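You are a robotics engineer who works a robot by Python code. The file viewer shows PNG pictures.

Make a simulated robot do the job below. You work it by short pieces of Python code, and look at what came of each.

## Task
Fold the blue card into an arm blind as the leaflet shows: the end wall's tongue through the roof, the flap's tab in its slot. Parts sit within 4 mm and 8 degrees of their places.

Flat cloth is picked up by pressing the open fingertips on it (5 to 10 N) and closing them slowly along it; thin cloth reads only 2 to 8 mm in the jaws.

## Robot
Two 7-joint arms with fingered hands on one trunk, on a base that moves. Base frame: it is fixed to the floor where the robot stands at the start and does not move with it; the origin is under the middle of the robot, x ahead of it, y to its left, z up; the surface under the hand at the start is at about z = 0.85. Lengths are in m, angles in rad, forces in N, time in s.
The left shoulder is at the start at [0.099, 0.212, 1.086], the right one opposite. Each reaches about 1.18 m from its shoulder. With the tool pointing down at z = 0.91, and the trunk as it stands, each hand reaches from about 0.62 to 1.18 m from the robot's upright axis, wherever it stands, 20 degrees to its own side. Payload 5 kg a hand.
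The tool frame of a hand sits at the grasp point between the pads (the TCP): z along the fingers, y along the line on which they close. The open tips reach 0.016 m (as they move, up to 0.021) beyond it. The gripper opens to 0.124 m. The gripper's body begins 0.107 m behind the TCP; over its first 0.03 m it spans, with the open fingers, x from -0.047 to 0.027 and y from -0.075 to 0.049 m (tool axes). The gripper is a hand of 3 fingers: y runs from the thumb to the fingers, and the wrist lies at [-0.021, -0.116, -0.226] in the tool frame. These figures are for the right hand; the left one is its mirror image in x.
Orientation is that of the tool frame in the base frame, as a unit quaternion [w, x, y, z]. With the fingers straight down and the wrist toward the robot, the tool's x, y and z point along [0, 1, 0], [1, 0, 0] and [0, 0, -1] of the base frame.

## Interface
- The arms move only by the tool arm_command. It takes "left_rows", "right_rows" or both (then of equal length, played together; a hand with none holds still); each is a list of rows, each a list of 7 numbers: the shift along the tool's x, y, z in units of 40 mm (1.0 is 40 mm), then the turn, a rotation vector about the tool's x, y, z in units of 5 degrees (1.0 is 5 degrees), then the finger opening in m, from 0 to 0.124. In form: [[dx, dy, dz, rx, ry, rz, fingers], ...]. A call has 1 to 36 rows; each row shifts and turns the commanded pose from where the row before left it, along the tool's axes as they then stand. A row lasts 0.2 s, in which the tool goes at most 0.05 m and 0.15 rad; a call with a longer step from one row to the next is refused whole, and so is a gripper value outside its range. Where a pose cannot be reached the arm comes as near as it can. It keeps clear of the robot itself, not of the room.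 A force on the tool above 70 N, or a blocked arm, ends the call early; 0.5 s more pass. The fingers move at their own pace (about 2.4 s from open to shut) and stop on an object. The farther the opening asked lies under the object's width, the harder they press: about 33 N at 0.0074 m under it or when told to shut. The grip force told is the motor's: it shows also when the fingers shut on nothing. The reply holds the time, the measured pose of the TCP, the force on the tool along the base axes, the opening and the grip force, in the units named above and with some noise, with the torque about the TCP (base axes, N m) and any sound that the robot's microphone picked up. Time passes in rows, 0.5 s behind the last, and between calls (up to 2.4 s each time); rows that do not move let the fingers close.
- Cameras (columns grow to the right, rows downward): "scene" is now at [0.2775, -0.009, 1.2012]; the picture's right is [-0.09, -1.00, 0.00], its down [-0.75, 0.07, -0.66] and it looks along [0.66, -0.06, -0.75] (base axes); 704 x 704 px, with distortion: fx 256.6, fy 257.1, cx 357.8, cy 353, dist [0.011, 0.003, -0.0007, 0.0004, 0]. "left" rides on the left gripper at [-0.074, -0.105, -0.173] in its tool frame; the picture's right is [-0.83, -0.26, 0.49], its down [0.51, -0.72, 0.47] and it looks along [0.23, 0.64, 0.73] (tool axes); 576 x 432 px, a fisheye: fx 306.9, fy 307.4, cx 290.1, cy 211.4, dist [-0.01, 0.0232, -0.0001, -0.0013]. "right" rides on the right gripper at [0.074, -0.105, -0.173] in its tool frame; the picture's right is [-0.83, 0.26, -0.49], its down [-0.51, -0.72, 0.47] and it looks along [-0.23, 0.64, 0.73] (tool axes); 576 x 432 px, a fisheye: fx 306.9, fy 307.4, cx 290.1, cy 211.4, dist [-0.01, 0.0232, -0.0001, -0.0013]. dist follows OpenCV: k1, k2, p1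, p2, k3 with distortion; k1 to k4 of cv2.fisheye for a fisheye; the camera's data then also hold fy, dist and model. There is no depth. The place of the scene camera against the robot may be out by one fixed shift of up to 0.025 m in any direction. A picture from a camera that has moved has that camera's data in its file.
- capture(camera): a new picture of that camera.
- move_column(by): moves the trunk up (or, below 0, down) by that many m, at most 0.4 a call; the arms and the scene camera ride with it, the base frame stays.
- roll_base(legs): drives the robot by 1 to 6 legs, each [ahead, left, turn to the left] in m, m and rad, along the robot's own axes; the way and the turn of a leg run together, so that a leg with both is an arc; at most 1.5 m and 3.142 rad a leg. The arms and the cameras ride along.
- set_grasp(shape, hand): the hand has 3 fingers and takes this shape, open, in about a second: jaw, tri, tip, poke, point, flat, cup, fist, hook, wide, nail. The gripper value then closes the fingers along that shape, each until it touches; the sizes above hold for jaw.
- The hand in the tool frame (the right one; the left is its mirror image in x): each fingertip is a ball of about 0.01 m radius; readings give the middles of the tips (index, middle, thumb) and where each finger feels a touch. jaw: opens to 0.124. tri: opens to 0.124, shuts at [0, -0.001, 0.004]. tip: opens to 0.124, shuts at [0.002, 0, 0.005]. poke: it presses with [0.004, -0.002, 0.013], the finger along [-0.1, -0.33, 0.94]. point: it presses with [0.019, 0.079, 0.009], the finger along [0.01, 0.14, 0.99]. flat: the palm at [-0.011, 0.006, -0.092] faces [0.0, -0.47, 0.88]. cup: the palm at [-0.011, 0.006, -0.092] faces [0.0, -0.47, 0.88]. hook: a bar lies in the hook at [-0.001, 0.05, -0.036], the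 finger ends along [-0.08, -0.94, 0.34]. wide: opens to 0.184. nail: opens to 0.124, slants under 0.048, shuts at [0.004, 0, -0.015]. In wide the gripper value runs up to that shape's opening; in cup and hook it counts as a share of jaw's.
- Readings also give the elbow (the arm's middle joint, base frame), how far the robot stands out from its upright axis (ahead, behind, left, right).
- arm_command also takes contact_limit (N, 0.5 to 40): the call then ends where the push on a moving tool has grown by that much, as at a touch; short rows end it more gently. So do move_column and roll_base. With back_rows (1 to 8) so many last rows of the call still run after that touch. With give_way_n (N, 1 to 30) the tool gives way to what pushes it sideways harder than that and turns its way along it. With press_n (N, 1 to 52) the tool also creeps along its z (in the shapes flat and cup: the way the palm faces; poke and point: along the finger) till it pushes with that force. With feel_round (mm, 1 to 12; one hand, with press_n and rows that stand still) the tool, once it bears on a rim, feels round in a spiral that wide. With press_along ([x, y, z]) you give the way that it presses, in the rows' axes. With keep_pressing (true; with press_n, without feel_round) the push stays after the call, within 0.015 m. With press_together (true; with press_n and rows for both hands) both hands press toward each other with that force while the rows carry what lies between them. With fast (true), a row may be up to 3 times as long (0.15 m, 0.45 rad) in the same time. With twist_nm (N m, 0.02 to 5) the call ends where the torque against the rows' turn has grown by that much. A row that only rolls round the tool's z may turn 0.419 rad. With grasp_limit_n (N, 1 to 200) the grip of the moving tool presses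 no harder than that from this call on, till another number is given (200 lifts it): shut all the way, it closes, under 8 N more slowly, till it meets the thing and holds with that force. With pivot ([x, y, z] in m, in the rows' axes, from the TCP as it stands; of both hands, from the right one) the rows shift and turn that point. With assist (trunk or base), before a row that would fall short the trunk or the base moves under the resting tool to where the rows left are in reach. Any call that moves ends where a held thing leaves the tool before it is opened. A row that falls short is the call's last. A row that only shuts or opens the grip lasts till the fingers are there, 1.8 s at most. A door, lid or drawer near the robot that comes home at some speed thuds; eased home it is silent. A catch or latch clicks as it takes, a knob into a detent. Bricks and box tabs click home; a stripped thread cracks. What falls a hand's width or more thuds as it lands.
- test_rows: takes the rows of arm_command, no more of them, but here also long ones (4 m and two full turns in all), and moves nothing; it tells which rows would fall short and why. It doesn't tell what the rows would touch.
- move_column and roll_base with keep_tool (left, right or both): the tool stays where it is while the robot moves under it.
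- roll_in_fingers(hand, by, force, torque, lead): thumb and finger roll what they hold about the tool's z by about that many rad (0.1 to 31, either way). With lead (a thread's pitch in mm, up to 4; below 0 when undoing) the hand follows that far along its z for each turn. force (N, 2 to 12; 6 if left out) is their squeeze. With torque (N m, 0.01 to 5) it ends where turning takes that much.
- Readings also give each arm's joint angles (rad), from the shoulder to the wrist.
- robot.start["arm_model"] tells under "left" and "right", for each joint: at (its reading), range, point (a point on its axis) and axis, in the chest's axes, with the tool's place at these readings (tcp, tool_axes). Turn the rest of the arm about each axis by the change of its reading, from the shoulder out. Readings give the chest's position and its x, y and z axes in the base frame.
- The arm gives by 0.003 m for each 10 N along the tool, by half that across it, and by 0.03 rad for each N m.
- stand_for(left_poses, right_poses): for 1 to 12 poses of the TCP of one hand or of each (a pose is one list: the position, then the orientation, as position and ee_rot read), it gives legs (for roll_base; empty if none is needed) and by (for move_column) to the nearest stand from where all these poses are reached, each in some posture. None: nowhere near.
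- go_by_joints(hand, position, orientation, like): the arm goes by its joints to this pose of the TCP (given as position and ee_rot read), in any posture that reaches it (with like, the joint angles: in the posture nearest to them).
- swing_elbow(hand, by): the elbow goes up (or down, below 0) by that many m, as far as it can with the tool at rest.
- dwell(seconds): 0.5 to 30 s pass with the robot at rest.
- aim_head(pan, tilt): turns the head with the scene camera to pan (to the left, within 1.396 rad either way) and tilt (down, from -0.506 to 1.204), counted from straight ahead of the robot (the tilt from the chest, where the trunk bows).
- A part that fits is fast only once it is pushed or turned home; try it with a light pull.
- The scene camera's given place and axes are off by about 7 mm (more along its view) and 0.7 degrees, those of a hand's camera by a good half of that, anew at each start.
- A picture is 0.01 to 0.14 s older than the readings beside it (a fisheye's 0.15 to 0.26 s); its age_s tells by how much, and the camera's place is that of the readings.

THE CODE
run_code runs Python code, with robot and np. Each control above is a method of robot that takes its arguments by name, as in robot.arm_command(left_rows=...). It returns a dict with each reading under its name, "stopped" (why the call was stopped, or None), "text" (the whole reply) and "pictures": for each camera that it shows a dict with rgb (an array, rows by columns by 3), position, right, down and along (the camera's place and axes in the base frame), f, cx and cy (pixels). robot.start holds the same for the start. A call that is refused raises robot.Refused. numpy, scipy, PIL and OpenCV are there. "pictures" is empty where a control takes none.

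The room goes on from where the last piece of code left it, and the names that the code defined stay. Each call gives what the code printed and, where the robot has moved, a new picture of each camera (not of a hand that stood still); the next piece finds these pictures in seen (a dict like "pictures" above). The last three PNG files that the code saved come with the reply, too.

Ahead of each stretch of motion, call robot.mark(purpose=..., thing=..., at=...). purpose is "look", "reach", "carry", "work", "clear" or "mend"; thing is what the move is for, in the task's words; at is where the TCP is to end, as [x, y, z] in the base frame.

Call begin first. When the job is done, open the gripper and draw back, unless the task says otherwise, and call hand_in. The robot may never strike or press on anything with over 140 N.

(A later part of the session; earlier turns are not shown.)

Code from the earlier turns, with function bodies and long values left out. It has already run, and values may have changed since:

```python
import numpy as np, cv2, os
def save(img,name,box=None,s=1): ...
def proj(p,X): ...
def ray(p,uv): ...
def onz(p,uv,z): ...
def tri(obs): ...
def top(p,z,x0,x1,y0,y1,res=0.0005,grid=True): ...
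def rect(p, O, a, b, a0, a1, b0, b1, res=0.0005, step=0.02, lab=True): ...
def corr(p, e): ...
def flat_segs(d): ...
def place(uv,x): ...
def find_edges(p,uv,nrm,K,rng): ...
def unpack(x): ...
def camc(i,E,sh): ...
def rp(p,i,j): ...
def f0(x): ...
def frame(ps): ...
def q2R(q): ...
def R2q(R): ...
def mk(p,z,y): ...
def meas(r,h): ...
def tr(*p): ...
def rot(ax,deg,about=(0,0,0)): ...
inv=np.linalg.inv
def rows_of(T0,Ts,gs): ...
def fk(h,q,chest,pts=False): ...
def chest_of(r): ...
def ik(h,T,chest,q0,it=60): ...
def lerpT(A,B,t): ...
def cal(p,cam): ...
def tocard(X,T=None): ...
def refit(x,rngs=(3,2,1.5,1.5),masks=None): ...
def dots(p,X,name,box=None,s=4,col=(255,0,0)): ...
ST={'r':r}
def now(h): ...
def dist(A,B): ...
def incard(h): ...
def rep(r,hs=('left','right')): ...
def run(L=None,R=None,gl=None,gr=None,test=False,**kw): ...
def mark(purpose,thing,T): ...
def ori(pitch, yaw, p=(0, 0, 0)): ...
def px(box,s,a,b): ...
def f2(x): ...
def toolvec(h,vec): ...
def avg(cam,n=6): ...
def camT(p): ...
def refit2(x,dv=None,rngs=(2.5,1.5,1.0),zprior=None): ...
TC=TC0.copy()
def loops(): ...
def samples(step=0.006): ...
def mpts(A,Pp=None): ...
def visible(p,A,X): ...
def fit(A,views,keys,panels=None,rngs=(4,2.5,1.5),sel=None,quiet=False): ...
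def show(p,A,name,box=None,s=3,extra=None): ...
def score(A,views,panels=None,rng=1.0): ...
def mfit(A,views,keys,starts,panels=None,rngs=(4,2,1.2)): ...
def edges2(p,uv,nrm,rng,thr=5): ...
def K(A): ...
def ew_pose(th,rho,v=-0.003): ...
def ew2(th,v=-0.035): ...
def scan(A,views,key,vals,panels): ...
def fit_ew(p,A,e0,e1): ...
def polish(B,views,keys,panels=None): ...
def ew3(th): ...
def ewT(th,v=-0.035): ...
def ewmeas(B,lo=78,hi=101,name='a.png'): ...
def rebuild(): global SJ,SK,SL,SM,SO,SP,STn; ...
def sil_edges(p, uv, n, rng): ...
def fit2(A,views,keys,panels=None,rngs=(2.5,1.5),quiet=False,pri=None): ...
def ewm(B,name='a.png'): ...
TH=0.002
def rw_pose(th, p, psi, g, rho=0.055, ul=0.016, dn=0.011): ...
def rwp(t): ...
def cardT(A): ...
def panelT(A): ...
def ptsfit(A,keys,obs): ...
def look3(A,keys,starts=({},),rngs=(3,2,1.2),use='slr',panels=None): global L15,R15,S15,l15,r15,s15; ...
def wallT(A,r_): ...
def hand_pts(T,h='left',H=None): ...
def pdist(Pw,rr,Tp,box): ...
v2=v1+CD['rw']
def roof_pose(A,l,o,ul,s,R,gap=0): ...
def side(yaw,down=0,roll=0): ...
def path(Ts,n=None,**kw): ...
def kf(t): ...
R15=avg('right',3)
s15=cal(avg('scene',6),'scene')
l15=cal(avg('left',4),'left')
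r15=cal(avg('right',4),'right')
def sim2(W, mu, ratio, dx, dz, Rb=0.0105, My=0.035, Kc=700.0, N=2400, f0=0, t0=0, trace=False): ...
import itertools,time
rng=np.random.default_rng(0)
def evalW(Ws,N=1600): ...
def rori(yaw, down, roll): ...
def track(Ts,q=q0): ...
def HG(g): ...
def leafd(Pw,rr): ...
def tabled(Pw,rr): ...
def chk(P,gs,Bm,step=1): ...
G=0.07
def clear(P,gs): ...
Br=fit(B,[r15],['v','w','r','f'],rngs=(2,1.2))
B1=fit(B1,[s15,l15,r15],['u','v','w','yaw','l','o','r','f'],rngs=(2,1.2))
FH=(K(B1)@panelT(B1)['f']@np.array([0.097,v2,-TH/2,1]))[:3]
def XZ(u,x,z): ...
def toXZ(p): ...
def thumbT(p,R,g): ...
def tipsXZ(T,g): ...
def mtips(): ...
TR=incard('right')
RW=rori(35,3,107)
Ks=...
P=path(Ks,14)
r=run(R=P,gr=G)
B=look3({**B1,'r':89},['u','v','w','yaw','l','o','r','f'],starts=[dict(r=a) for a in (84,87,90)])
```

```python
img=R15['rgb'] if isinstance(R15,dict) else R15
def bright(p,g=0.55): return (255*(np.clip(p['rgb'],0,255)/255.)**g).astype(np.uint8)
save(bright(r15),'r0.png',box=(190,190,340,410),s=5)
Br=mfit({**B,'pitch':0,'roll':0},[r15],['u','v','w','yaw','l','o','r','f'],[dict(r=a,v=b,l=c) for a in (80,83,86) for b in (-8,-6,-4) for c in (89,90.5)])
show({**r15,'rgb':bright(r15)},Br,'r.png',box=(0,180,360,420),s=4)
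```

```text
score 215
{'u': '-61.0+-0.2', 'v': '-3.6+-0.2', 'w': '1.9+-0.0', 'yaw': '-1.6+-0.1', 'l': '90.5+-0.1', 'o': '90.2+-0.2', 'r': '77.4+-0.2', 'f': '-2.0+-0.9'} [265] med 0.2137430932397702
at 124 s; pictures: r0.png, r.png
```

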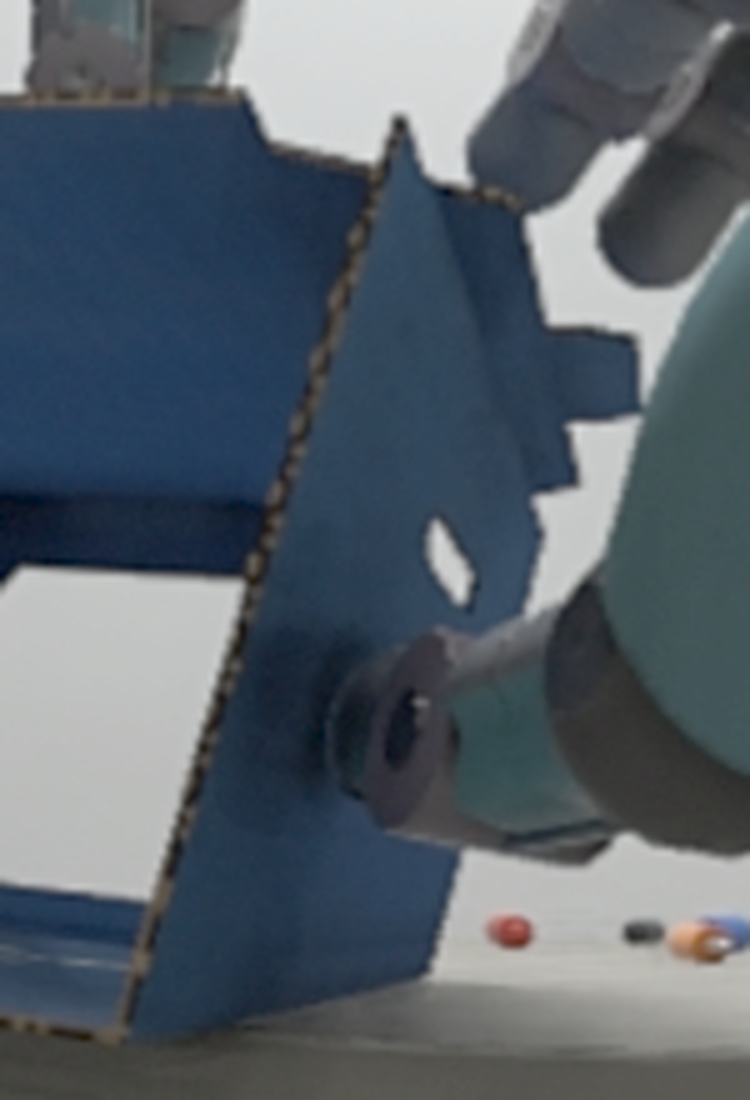

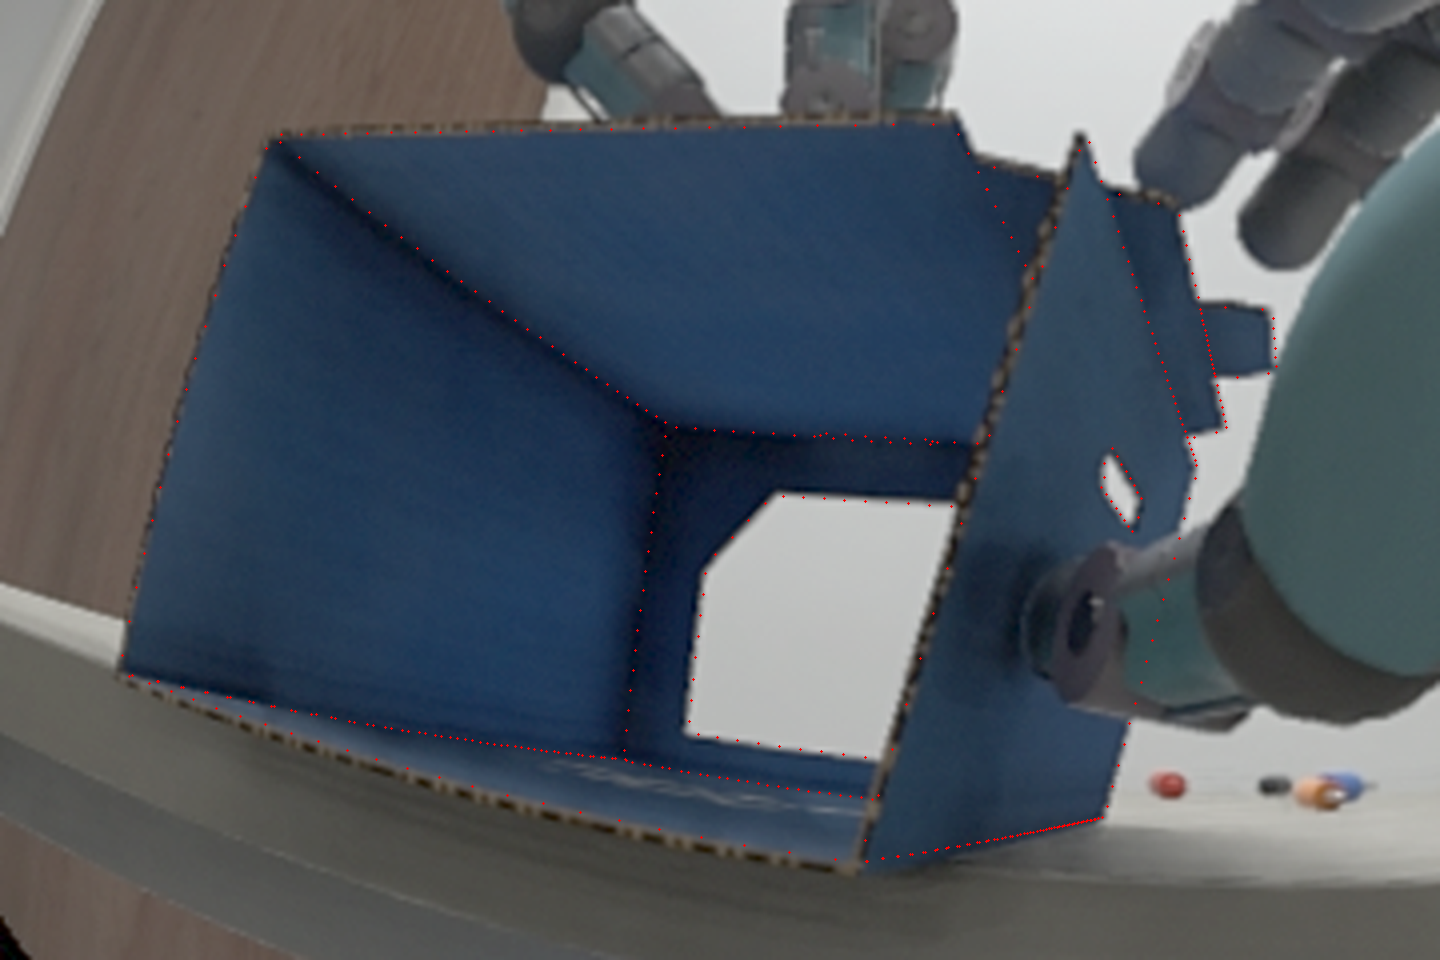

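```python
c=robot.capture(camera='right'); print(c.keys()); print(c['text'][:1500])
Br=look3(Br,['u','v','w','yaw','l','o','r','f'],starts=[dict(r=a,v=b) for a in (78,82,86,90) for b in (-7,-4)],use='r')
Bs=mfit(B,[s15],['u','v','yaw','r'],[dict(r=a) for a in (78,82,86,90)])
show({**r15,'rgb':bright(r15)},Br,'r.png',box=(0,180,360,420),s=4); save(bright(s15),'s.png',box=(370,340,450,440),s=10);save(bright(l15),'l.png',box=(300,150,500,400),s=4)
```

```text
dict_keys(['stopped', 'text', 'taken', 'pictures'])
taken
score 217
{'u': '-60.9+-0.2', 'v': '-3.6+-0.2', 'w': '1.9+-0.0', 'yaw': '-1.6+-0.1', 'l': '90.5+-0.1', 'o': '90.2+-0.2', 'r': '77.4+-0.2', 'f': '-2.8+-0.6'} [272] med 0.21190400190170938
score 171
{'u': '-64.3+-0.2', 'v': '-7.8+-0.1', 'yaw': '-1.5+-0.1', 'r': '86.0+-0.2'} [212] med 0.21444090128413484
at 124 s; pictures: r.png, s.png, l.png
```

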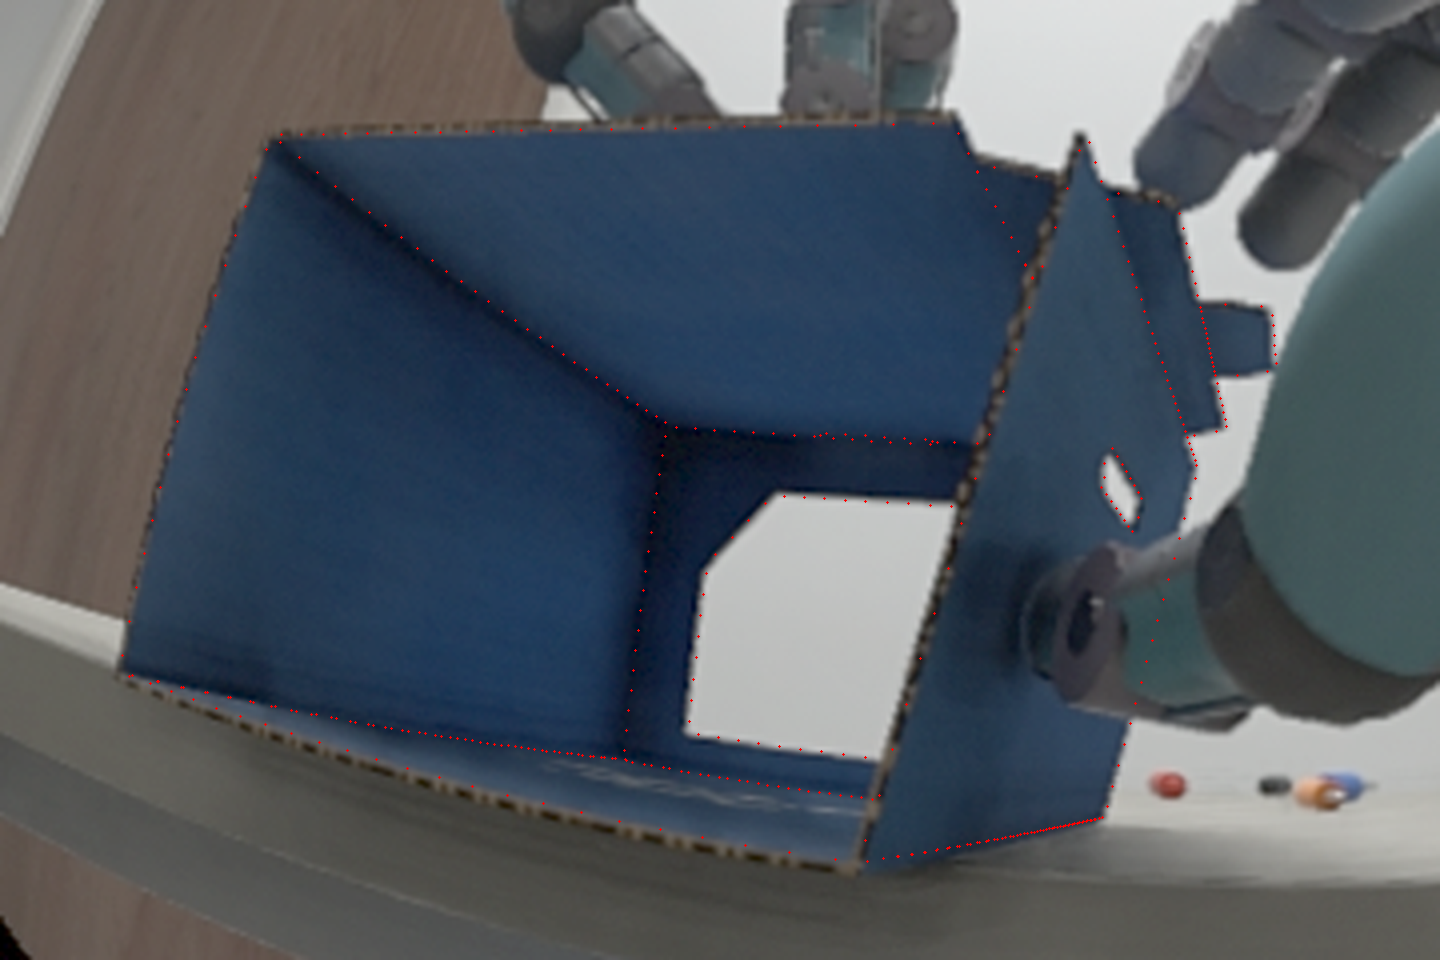

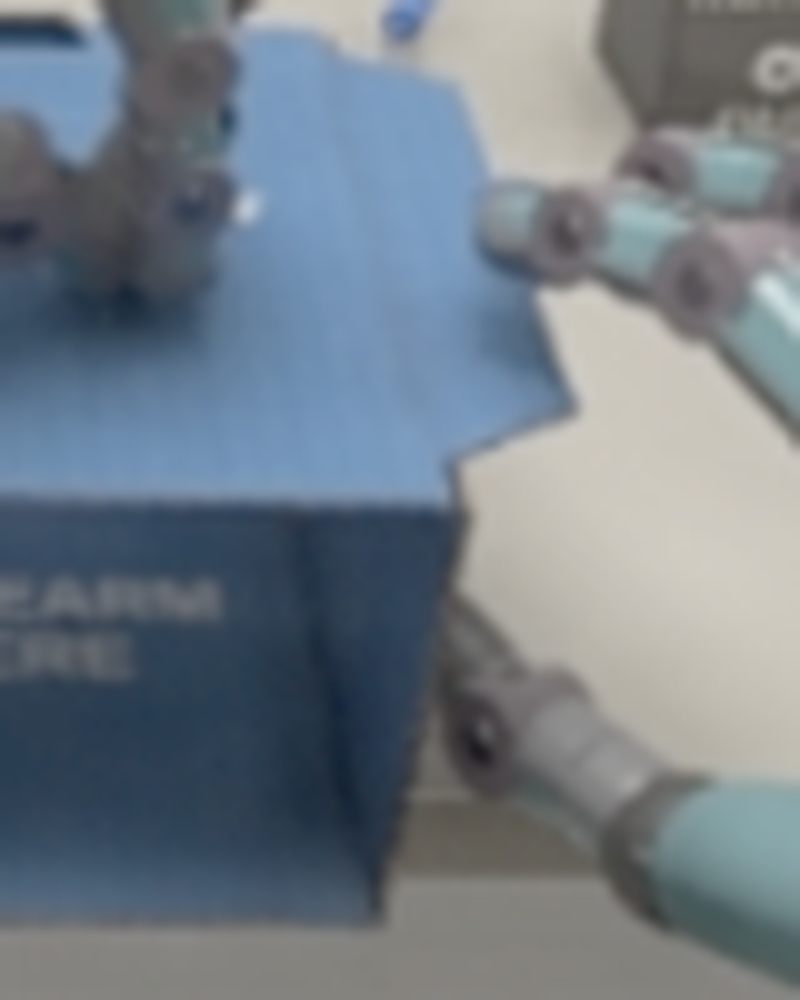

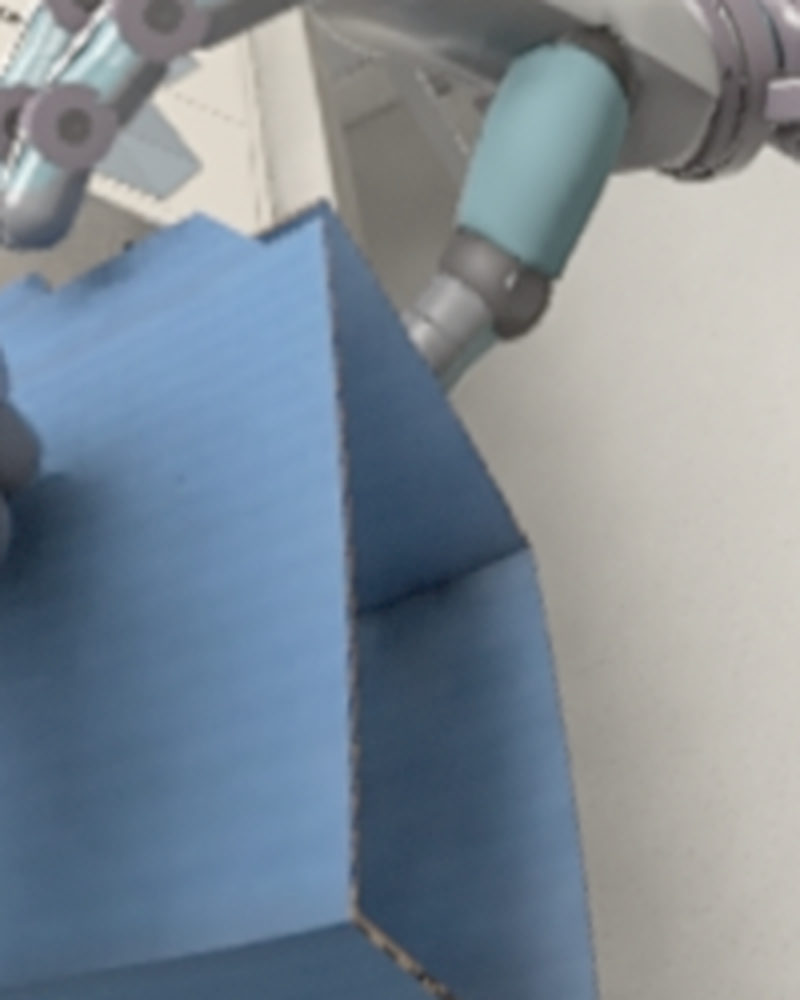

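```python
t_=robot.test_rows(right_rows=[[0,0,0,0,0,0,G]]); print(t_.keys()); print(t_['text'][:600])
import re,ast
def cmdtips(h='right',g=None):
    t_=robot.test_rows(**{h+'_rows':[[0,0,0,0,0,0,G if g is None else g]]})['text']
    m=re.search(h+r' fingertips at the last pose.*?: (\[\[.*?\]\])',t_); a=np.array(ast.literal_eval(m.group(1)))
    return (np.c_[a,np.ones(3)]@inv(TC).T)[:,:3]
print([toXZ(p).round(1).tolist() for p in cmdtips()]); print(mtips()); print(tipsXZ(P[-1],G))
```

```text
dict_keys(['stopped', 'text', 'every row is in reach', 'right fingertips at the last pose, as now bent (base frame)', 'pictures'])
every row is in reach
right fingertips at the last pose, as now bent (base frame): [[0.637, -0.092, 0.978], [0.643, -0.116, 0.97], [0.627, -0.078, 0.889]]
[[-5.6, 19.2, 20.2], [8.0, 39.5, 12.2], [-19.7, 9.7, -68.8]]
[[-5.6, 20.9, 20.9], [7.9, 40.7, 13.1], [-20.2, 11.6, -68.6]]
[[-7.2, 18.5, 22.6], [6.4, 38.2, 14.9], [-22.0, 8.5, -67.0]]
at 124 s; pictures: scene
```

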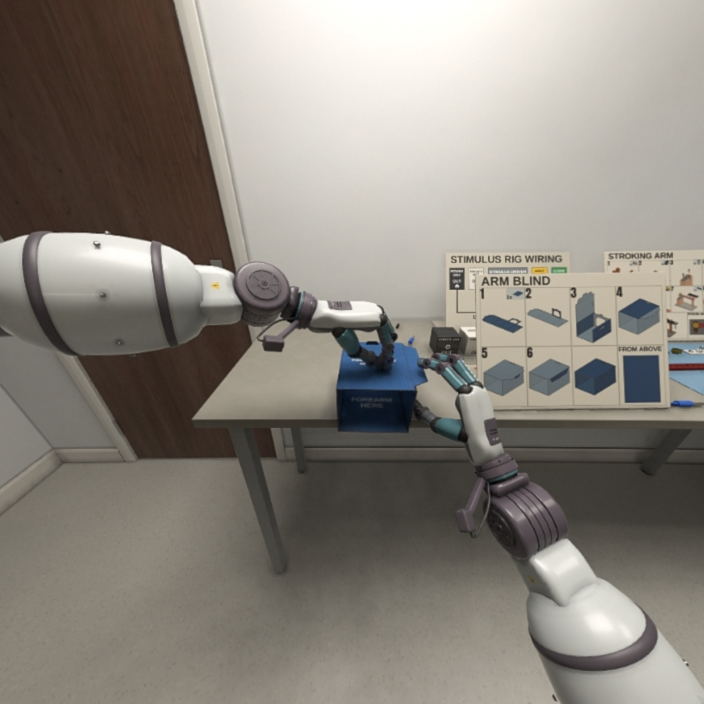

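```python
def cmdpose(h='right'):
    T=incard(h).copy(); g=float(np.clip(ST['r'][h+'_finger_gap'],0,0.124))
    m=np.array([(T@np.r_[t,1])[:3] for t in ST['r'][h+'_fingertips']]); T[:3,3]+=(cmdtips(h,g)-m).mean(0); return T
def runR(P,gs,still=2,T0=None,**kw):
    T0=cmdpose() if T0 is None else T0
    if np.isscalar(gs): gs=[gs]*len(P)
    P=list(P)+[P[-1]]*still; gs=list(gs)+[gs[-1]]*still
    r=robot.arm_command(right_rows=rows_of(TC@T0,[TC@T for T in P],gs),**kw); ST['r']=r; rep(r,['right']); print('XZ tips',mtips(),'left F',(TC[:3,:3].T@r['left_force']).round(1)); return r
def indexT(p,R,g):
    T=np.eye(4);T[:3,:3]=R;T[:3,3]=np.array(p)-R@np.array([0.0088,g/2+0.0098,0.005]);return T
T0=cmdpose()
wp=[(-6,18.7,15,0.066),(-8,17.5,8,0.060),(-9,17,2,0.055),(-10,17.5,-4,0.05),(-10,18.5,-9,0.046),(-10,19,-13,0.043),(-10,19,-15,0.042)]
P=[indexT(XZ(*w[:3]),RW,w[3]) for w in wp]; gs=[w[3] for w in wp]
for T,g in zip(P,gs): print(tipsXZ(T,g))
mark('mend','flap of the blue card, bent to trap the right wall',P[-1])
r=runR(P,gs,T0=T0)
Br=look3({**B1,'r':89,'f':62},['u','v','w','yaw','l','o','r','f'],starts=[dict(f=a,v=b) for a in (50,58,66) for b in (-7.5,-5)],use='r')
show({**r15,'rgb':bright(r15)},Br,'r.png',box=(0,150,360,420),s=4); show({**s15,'rgb':bright(s15)},Br,'s.png',box=(330,320,470,440),s=6)
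```

```text
[[-6.0, 18.7, 15.0], [7.6, 38.4, 7.3], [-20.0, 9.5, -70.7]]
[[-8.0, 17.5, 8.0], [5.6, 37.2, 0.3], [-20.7, 9.6, -72.0]]
[[-9.0, 17.0, 2.0], [4.6, 36.7, -5.7], [-20.7, 10.1, -73.2]]
[[-10.0, 17.5, -4.0], [3.6, 37.2, -11.7], [-20.6, 11.6, -74.5]]
[[-10.0, 18.5, -9.0], [3.6, 38.2, -16.7], [-19.8, 13.5, -75.6]]
[[-10.0, 19.0, -13.0], [3.6, 38.7, -20.7], [-19.2, 14.6, -76.8]]
[[-10.0, 19.0, -15.0], [3.6, 38.7, -22.7], [-19.0, 14.8, -77.8]]
t 126.4 stopped: None
right p [ -15.9 -103.    61.9] z [ 0.816  0.576 -0.045] y [ 0.205 -0.216  0.955] F [ 0.8 -0.4  4.6] M [0.05 0.02 0.  ] gap 0.0421 grip 0.1
   tips [[-10.0, -99.8, 93.5], [1.7, -119.1, 86.0], [-19.0, -94.4, 32.6]] q [0.637, 0.375, -0.185, 2.128, -2.824, -0.11, -2.681]
{'left_mean force': [0.54, 1.01, 7.49], 'left_still pressing with': 8, 'right_mean force': [-0.29, -0.87, 4.5], 'right_touch': [[0.0108, 0.0244, 0.0084], None, None], "right joints allow a turn about the tool's z of": [0.524, -0.698]}
XZ tips [[-10.0, 19.5, -12.9], [1.7, 38.5, -20.4], [-19.0, 14.3, -73.7]] left F [0.3 0.4 7.5]
score 175
{'u': '-59.7+-0.2', 'v': '-6.7+-0.2', 'w': '2.6+-0.1', 'yaw': '-2.0+-0.1', 'l': '90.9+-0.1', 'o': '88.9+-0.2', 'r': '88.1+-0.2', 'f': '42.3+-0.4'} [256] med 0.2457753345033166
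at 127 s; pictures: scene, right, r.png, s.png
```

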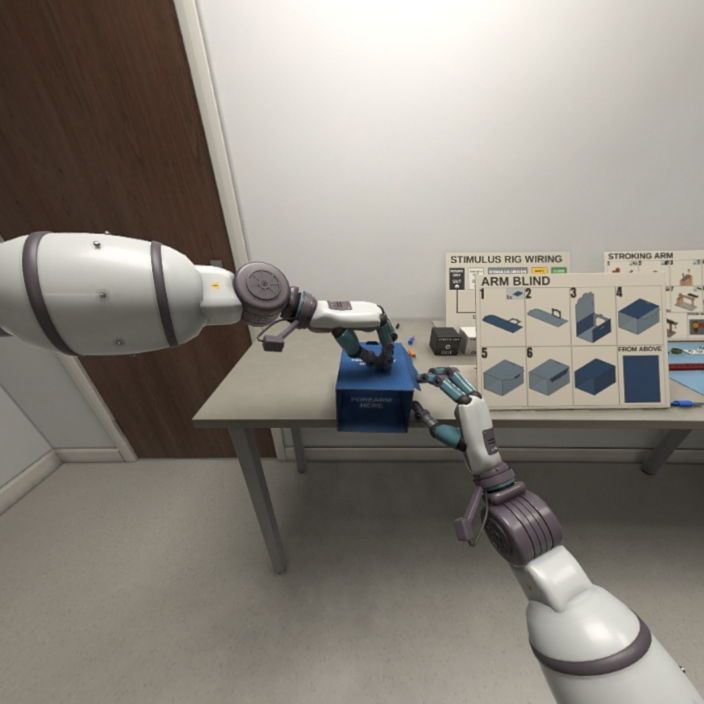

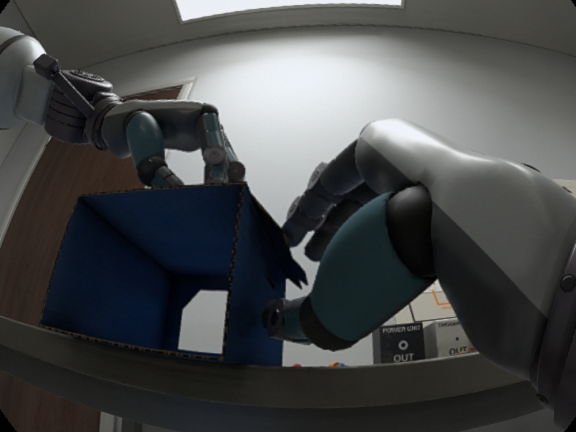

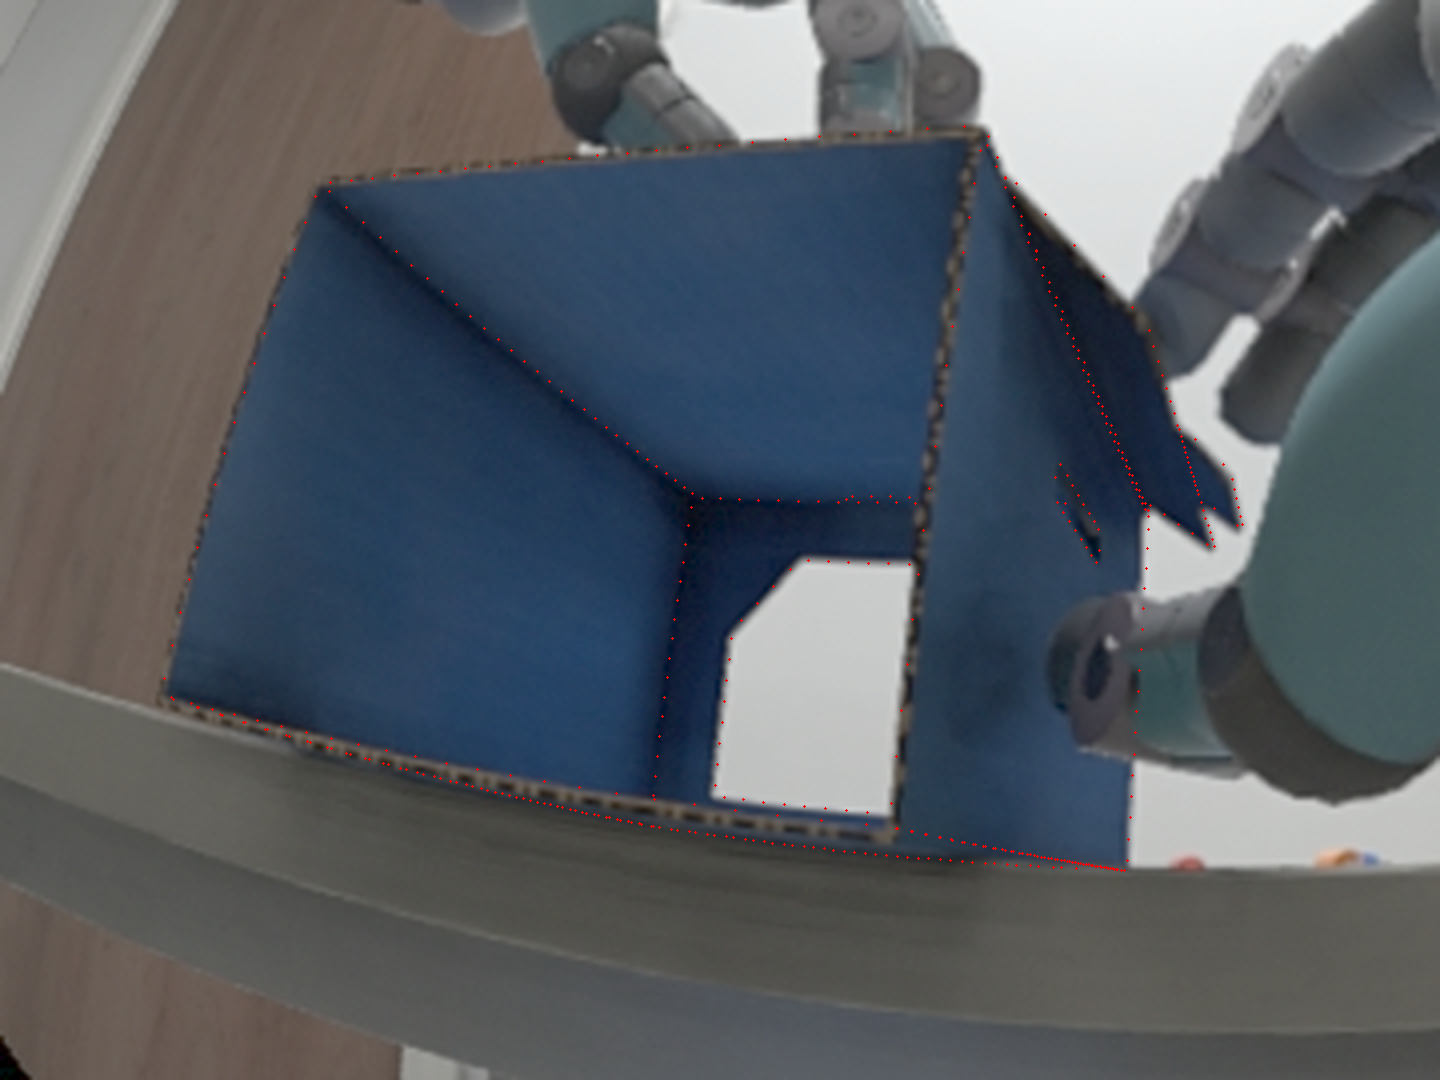

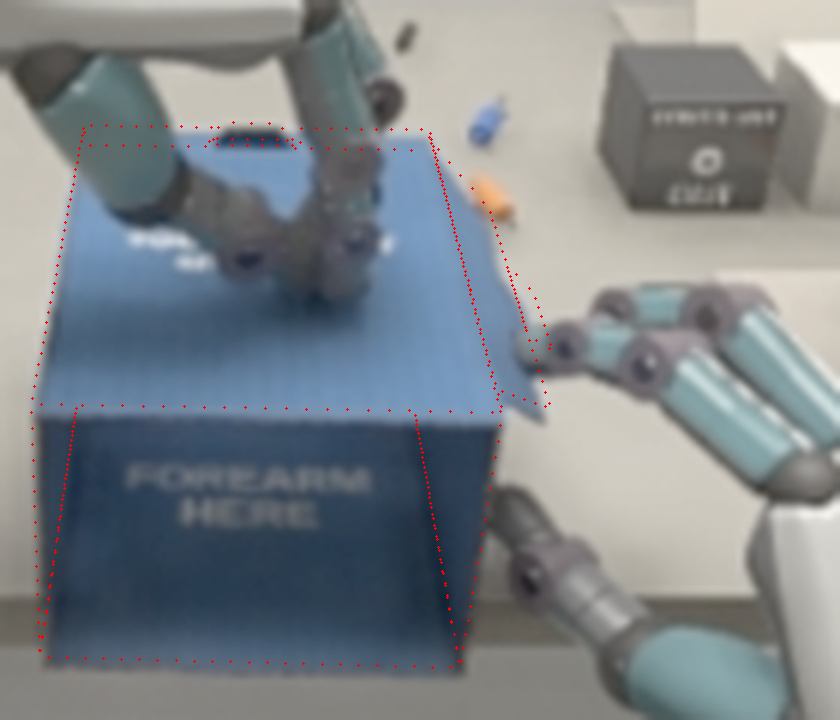

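```python
T=incard('right'); print(ST['r']['right_fingertips']); c=toXZ((T@np.r_[ST['r']['right_touch'][0],1])[:3]); print(c, np.degrees(np.arctan2(-c[2],c[1])))
print(toXZ((K(Br)@panelT(Br)['f']@np.array([0.05,v2,-TH/2,1]))[:3]))
Bs=mfit({**B1,'r':89},[s15,l15],['u','v','w','yaw','r','f'],[dict(f=a) for a in (40,46,52)])
save(bright(r15),'r0.png',box=(230,170,350,350),s=6)
```

```text
[[0.0086, 0.0307, 0.0053], [-0.0151, 0.0301, 0.004], [-0.0002, -0.0304, 0.0038]]
[ -9.9023  14.5768 -18.3748] 51.574949334148016
[-12.3214  -1.545   -0.2305]
score 348
{'u': '-63.2+-0.1', 'v': '-6.5+-0.1', 'w': '1.7+-0.1', 'yaw': '-1.8+-0.0', 'r': '88.4+-0.2', 'f': '49.6+-0.5'} [288, 198] med 0.30101944795791874
at 127 s; pictures: r0.png
```

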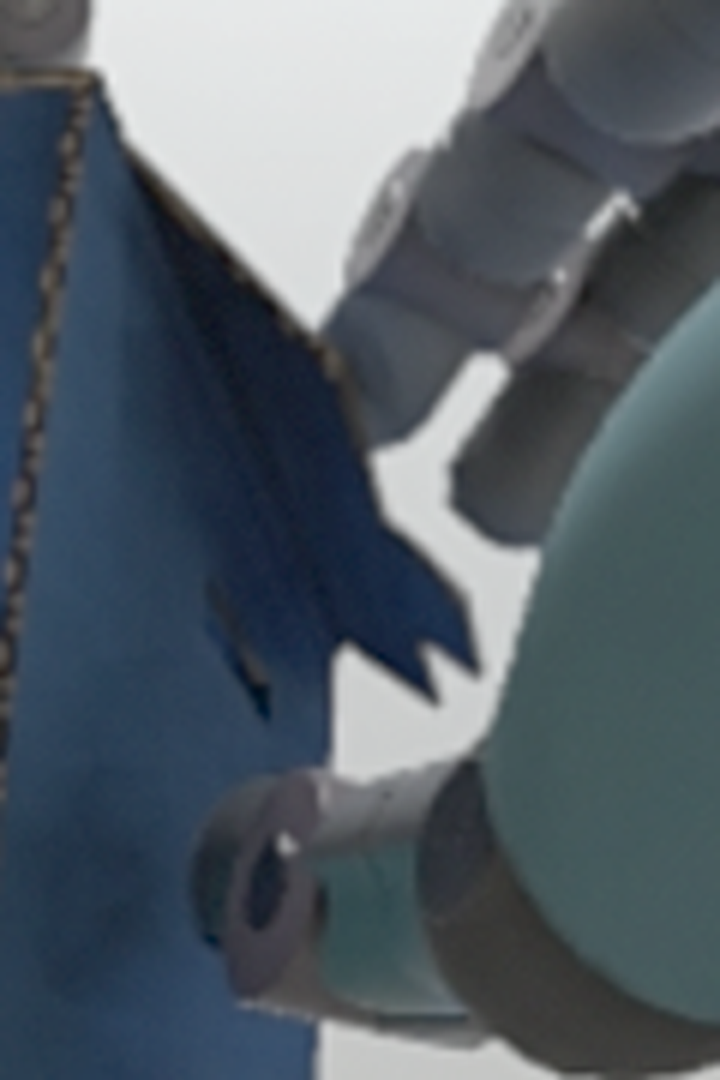

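```python
T0=cmdpose(); print(tipsXZ(T0,0.042))
wp=[(-10,17,-15,0.042),(-10,15,-15,0.042),(-10,14,-15,0.042),(-10,14,-15,0.042),(-10,14,-15,0.042),(-10,14,-15,0.042)]
P=[indexT(XZ(*w[:3]),RW,w[3]) for w in wp]; gs=[w[3] for w in wp]
mark('mend','flap of the blue card, bent to trap the right wall',P[-1])
r=runR(P,gs,still=0,T0=T0)
s15=cal(avg('scene',6),'scene'); l15=cal(avg('left',3),'left')
Bs=mfit({**Bs},[s15,l15],['u','v','w','yaw','r','f'],[dict(f=a) for a in (56,62,68)])
T=incard('right'); c=toXZ((T@np.r_[r['right_touch'][0],1])[:3]); print(c,np.degrees(np.arctan2(-c[2],c[1]+1.3)))
RT=rori(32,6,96)
Ks=[P[-1],indexT(XZ(-8,30,4),RW,0.05),thumbT(XZ(2,54,-42),rori(34,4,102),0.062),thumbT(XZ(22,62,-4),RT,G)]
P2=path(Ks,10); gs=np.interp(np.arange(len(P2)),[0,8],[0.043,G]).tolist()
mark('reach','tab of the blue card',P2[-1])
r=runR(P2,gs,still=3,T0=P[-1])
Br=look3({**Bs,'f':25},['u','v','w','yaw','l','o','r','f'],starts=[dict(f=a,r=b) for a in (5,15,25,35) for b in (85,89)],use='sl')
Br=mfit(Br,[r15],['u','v','w','r','f'],[{},dict(f=Br['f']+5),dict(f=Br['f']-5)])
show({**r15,'rgb':bright(r15)},Br,'r.png',box=(60,200,360,432),s=4); show({**s15,'rgb':bright(s15)},Br,'s.png',box=(330,320,470,440),s=6)
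```

```text
[[-9.8, 19.3, -15.8], [3.8, 38.9, -23.6], [-18.5, 14.7, -78.6]]
t 128.0 stopped: None
right p [-15.8 -99.5  61.3] z [ 0.818  0.573 -0.055] y [ 0.211 -0.21   0.955] F [ 0.7 -4.3  1.4] M [ 0.09  0.03 -0.02] gap 0.0414 grip 0.1
   tips [[-10.0, -96.6, 90.7], [1.6, -116.3, 86.2], [-19.1, -91.7, 31.1]] q [0.637, 0.368, -0.188, 2.135, -2.829, -0.094, -2.688]
{'left_mean force': [0.3, 3.09, 8.08], 'left_still pressing with': 8, 'left_touch': [None, None, [-0.0007, -0.0007, 0.0084]], 'right_mean force': [-0.45, -3.52, 1.1], 'right_touch': [[0.0112, 0.0248, 0.0114], None, None], "right joints allow a turn about the tool's z of": [0.349, -0.698]}
XZ tips [[-10.0, 16.2, -15.6], [1.6, 35.7, -20.1], [-19.1, 11.6, -75.3]] left F [-1.1  2.8  8.6]
score 327
{'u': '-63.3+-0.1', 'v': '-5.7+-0.1', 'w': '1.7+-0.1', 'yaw': '-1.9+-0.0', 'r': '87.9+-0.2', 'f': '59.0+-0.4'} [262, 189] med 0.2918522542242666
[ -7.2025   8.9392 -18.7435] 61.35324243653177
t 130.7 stopped: None
right p [  24.8 -145.8  149.3] z [ 0.841  0.531 -0.101] y [ 0.141 -0.034  0.989] F [-0.1 -0.3 -1. ] M [ 0.01 -0.01  0.01] gap 0.0686 grip 0.1
   tips [[30.2, -136.9, 194.7], [43.7, -158.4, 191.5], [21.7, -141.5, 103.4]] q [0.826, 0.552, -0.169, 2.138, -2.808, 0.031, -2.665]
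{'left_mean force': [-0.24, 0.75, 7.7], 'left_still pressing with': 8, 'right_mean force': [0.13, -0.22, 0.29], "right joints allow a turn about the tool's z of": [0.873, -0.873]}
XZ tips [[30.2, 55.6, 88.4], [43.7, 76.7, 85.2], [21.7, 60.4, -3.0]] left F [-0.7  0.3  7.6]
score 366
{'u': '-63.3+-0.1', 'v': '-7.9+-0.2', 'w': '2.4+-0.1', 'yaw': '-1.8+-0.0', 'l': '90.4+-0.1', 'o': '89.6+-0.1', 'r': '89.5+-0.2', 'f': '33.1+-0.5'} [271, 205] med 0.2006552238695377
score 144
{'u': '-61.6+-0.2', 'v': '-9.6+-0.2', 'w': '1.9+-0.1', 'r': '89.2+-0.1', 'f': '31.5+-0.2'} [174] med 0.19219170700217275
at 131 s; pictures: scene, right, r.png, s.png
```

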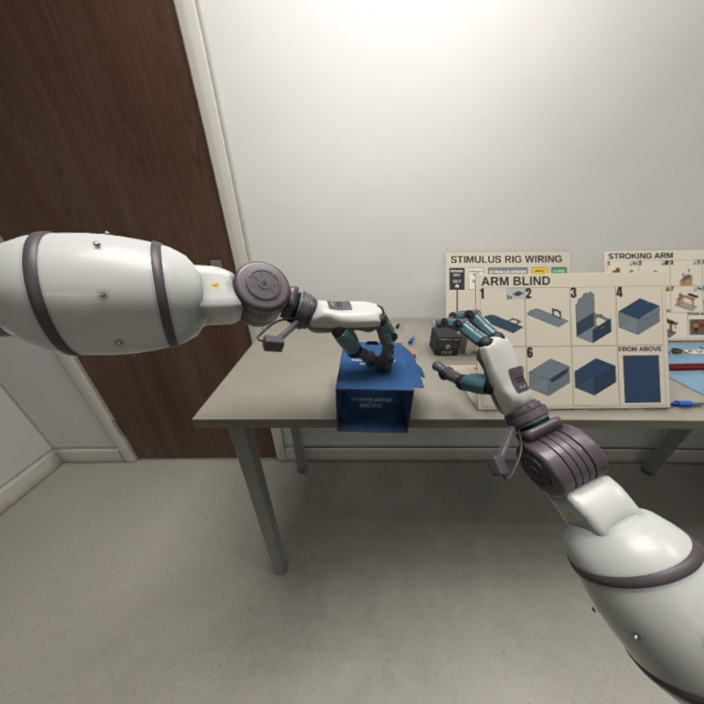

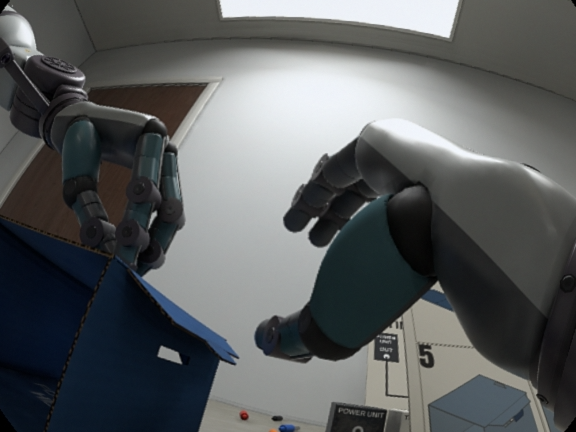

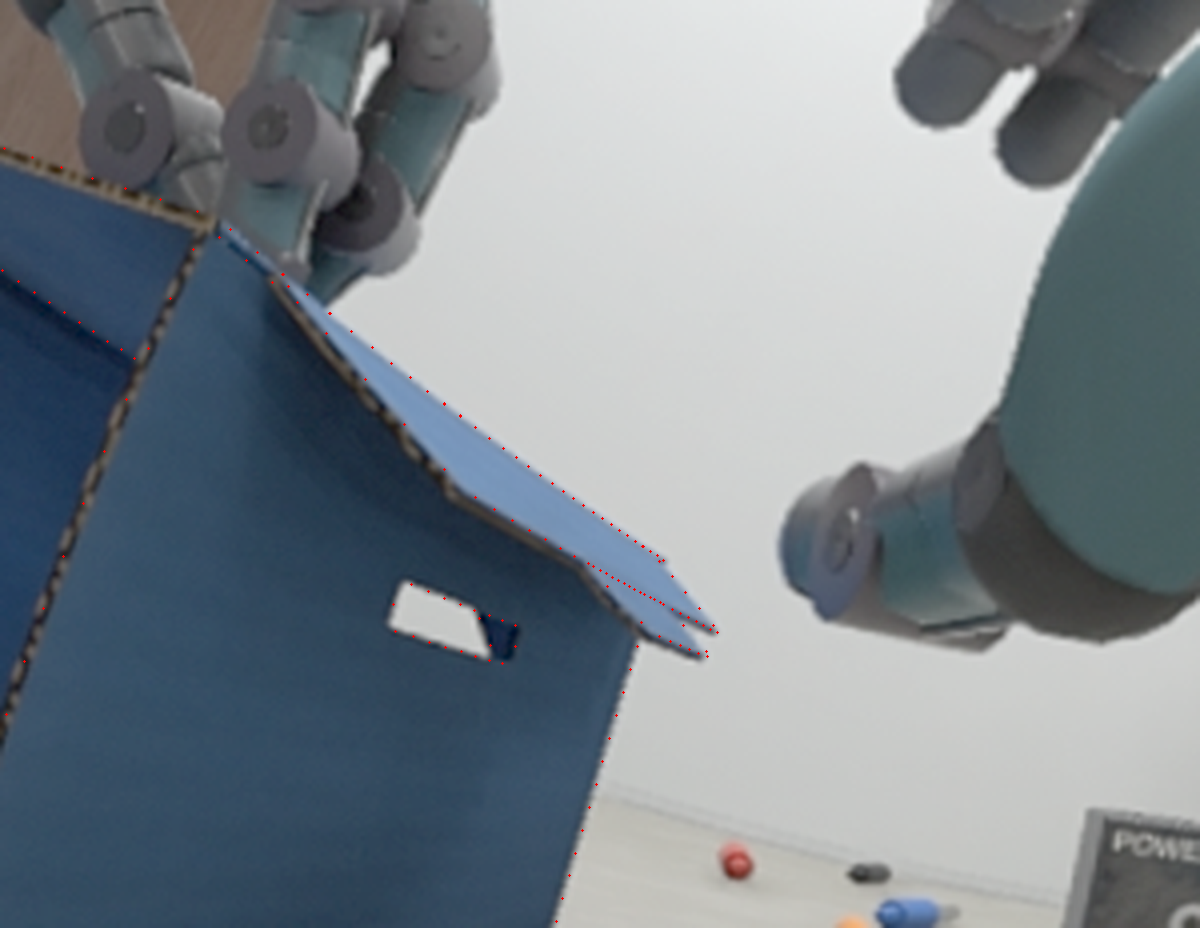

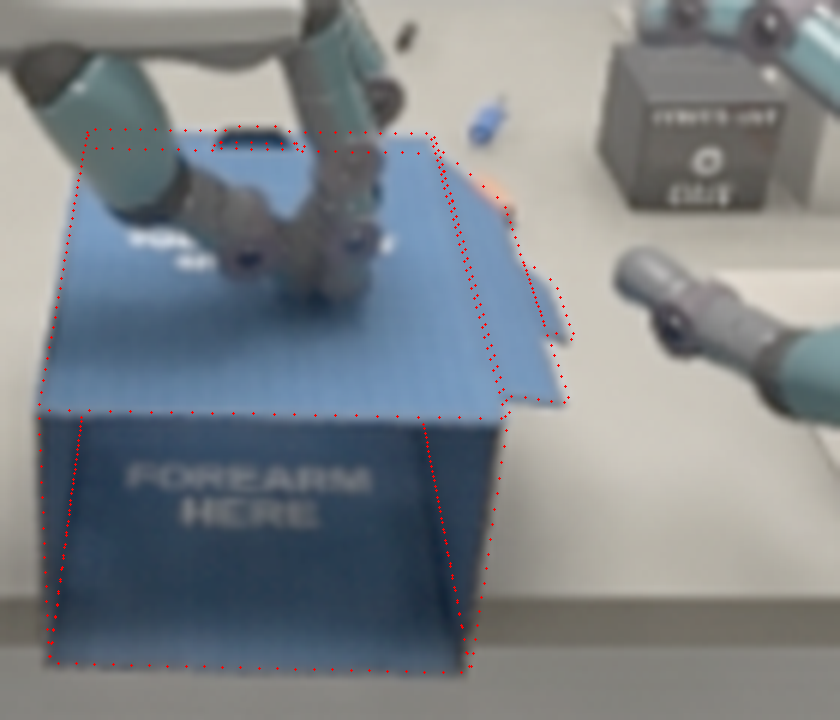

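```python
B1={**Br,'u':-62.5,'v':-8.5,'w':2.1,'yaw':-1.8,'l':90.5,'o':89.6,'r':89.3,'f':32,'t':0}
FH=(K(B1)@panelT(B1)['f']@np.array([0.097,v2,-TH/2,1]))[:3]; print(FH,mtips())
def sim3(W,mu,ratio,dx,dz,ye,Rb=0.0105,My=0.06,Kc=900.,N=2400,st=(32,0,25,0),trace=False):
    n=len(W); L1,L2=0.0299,0.0135; ye=np.radians(ye); fr=np.radians(7)
    kf_=My/(ye+fr); kt=kf_/ratio
    f,t,fp,tp=[np.full(n,np.radians(a),float) for a in st]; ft=np.zeros(n)
    m=W.shape[1]-1; off=np.stack([dx,dz],1); cprev=W[:,0]+off; tr_=[]; fmax=f.copy()
    for i in range(N):
        s=min(i/(N*0.93),1)*m; j=min(int(s),m-1); c=W[:,j]+(W[:,j+1]-W[:,j])*(s-j)+off
        e1=np.stack([np.cos(f),-np.sin(f)],1); H=L1*e1; e2=np.stack([np.cos(f+t),-np.sin(f+t)],1)
        p1=e1*np.clip((c*e1).sum(1),0,L1)[:,None]; p2=H+e2*np.clip(((c-H)*e2).sum(1),0,L2)[:,None]
        d1=np.linalg.norm(c-p1,axis=1); d2=np.linalg.norm(c-p2,axis=1); on=d2<d1-1e-9
        p=np.where(on[:,None],p2,p1); d=np.minimum(d1,d2); nn=(p-c)/d[:,None]; tt=np.stack([-nn[:,1],nn[:,0]],1); p=p-0.001*nn
        Fn=np.maximum(0,Rb+0.001-d)*Kc
        ft=np.clip(ft+Kc*((c-cprev)*tt).sum(1),-mu*Fn,mu*Fn); cprev=c; F=Fn[:,None]*nn+ft[:,None]*tt
        Jf=np.stack([p[:,1],-p[:,0]],1); Jt=np.stack([(p-H)[:,1],-(p-H)[:,0]],1)*on[:,None]
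        Mf=(Jf*F).sum(1)-kf_*(f-fp); Mt=(Jt*F).sum(1)-kt*(t-tp)
        dz_=lambda M,a: np.sign(M)*np.maximum(np.abs(M)-a,0)
        df=0.45*dz_(Mf,kf_*fr)/(Kc*0.045**2+kf_); dt=0.45*dz_(Mt,kt*fr)/(Kc*0.015**2+kt)
        ft-=Kc*((Jf*tt).sum(1)*df+(Jt*tt).sum(1)*dt)
        f+=df;t+=dt; fp=np.clip(fp,f-ye,f+ye); tp=np.clip(tp,t-ye,t+ye); fmax=np.maximum(fmax,f)
        if trace and i%(N//24)==0: tr_.append([*(c[0]*1000),np.degrees(f[0]),np.degrees(t[0]),Fn[0],ft[0],on[0],((p-H)*e2).sum(1)[0]*1000])
    return (np.degrees(f),np.degrees(t),np.degrees(fmax))+((np.array(tr_),) if trace else ())
cases=np.array(list(itertools.product([0.8,1.2],[3.2,4.2],[-0.0015,0.0015],[-0.0015,0.0015],[36,46])))
def evalW(Ws,N=1600,**kw):
    n=len(Ws); W=np.repeat(Ws,len(cases),0); C=np.tile(cases,(n,1)); return [a.reshape(n,-1) for a in sim3(W,*C.T,N=N,**kw)]
mean=np.array([[47,-10],[38,-26],[29,-38],[20,-39],[18,-32],[21,-26]])/1000.; sd=np.ones_like(mean)*0.003; sd[0]=0.001
for it in range(8):
    Ws=mean+sd*rng.standard_normal((90,*mean.shape)); f,t,fm=evalW(Ws,2000)
    ln=np.linalg.norm(np.diff(Ws,axis=1),axis=2).sum(1)
    cost=np.sqrt(((t-130)**2).mean(1))+0.15*fm.max(1)+ln*60; o=np.argsort(cost)[:12]; mean=Ws[o].mean(0); sd=Ws[o].std(0)*1.15
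f,t,fm=evalW(mean[None],5000); print((mean*1000).round(1).tolist()); print(f.round(),t.round(),fm.round())
print(sim3(mean[None],*np.array([[1.0,3.85,0,0,42]]).T,N=6000,trace=True)[-1].round(1))
```

```text
[ 0.0322 -0.0815  0.1049] [[30.2, 55.5, 89.8], [43.7, 76.6, 86.6], [21.7, 60.3, -1.6]]
[[45.8, -11.4], [36.8, -26.1], [31.4, -39.5], [22.2, -35.5], [11.1, -27.1], [18.3, -28.1]]
[[23. 25. 16. 16. 26. 26. 21. 19. 21. 22. 16. 16. 24. 24. 23. 18. 28. 29. 22. 22. 30. 32. 23. 23. 26. 26. 20. 20. 27. 28. 23. 21.]] [[125. 127. 129. 128. 125. 124. 134. 131. 123. 124. 129. 129. 125. 124. 135. 131. 130. 130. 137. 137. 127. 126. 135. 134. 129. 129. 136. 136. 126. 126. 136.
  134.]] [[53. 53. 54. 55. 48. 49. 50. 50. 50. 50. 52. 52. 46. 46. 47. 48. 54. 54. 55. 55. 49. 49. 51. 51. 51. 51. 53. 53. 47. 47. 48. 49.]]
[[ 45.8 -11.4  32.    0.    0.    0.    1.   13.6]
 [ 43.7 -14.6  32.    1.7   0.2   0.    1.   13.6]
 [ 41.7 -17.9  33.7  11.5   0.4   0.2   1.   12.8]
 [ 39.7 -21.2  37.9  14.1   0.5   0.5   1.   12.2]
 [ 37.7 -24.5  41.8  17.1   0.6   0.6   1.   11.9]
 [ 36.1 -27.7  45.   20.    0.7   0.7   1.   12.3]
 [ 34.9 -30.7  47.2  23.    0.7   0.7   1.   13.2]
 [ 33.7 -33.7  49.   26.    0.7   0.7   1.   13.6]
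 [ 32.5 -36.7  50.1  28.8   0.7   0.7   1.   13.7]
 [ 31.2 -39.4  50.3  31.7   0.7   0.6   1.   13.9]
 [ 29.2 -38.5  50.3  39.1   1.2  -0.4   1.   13.7]
 [ 27.1 -37.6  49.4  50.6   1.3  -0.9   1.   13.4]
 [ 25.  -36.7  47.5  64.3   1.4  -0.6   1.   11.8]
 [ 23.  -35.8  46.8  76.3   1.6  -0.3   1.   10.4]
 [ 20.7 -34.4  46.2  91.6   1.9   0.1   1.    8.6]
 [ 18.2 -32.5  45.9 110.3   2.2   0.9   1.    6.9]
 [ 15.7 -30.6  45.9 130.4   2.5   2.3   1.    5.7]
 [ 13.3 -28.7  39.9 141.8   1.5   1.5   1.    9.4]
 [ 11.4 -27.1  36.2 147.5   1.1   1.1   1.   12.1]
 [ 13.  -27.4  33.1 145.    0.8   0.5   1.   12.4]
 [ 14.6 -27.6  29.8 141.1   0.7   0.2   1.   13.2]
 [ 16.2 -27.8  26.6 136.9   0.6  -0.1   1.   13.6]
 [ 17.8 -28.   23.6 132.4   0.5  -0.3   1.   13.7]
 [ 18.3 -28.1  22.6 130.8   0.5  -0.3   1.   13.7]]
at 131 s; pictures: none, as the robot has not moved
```

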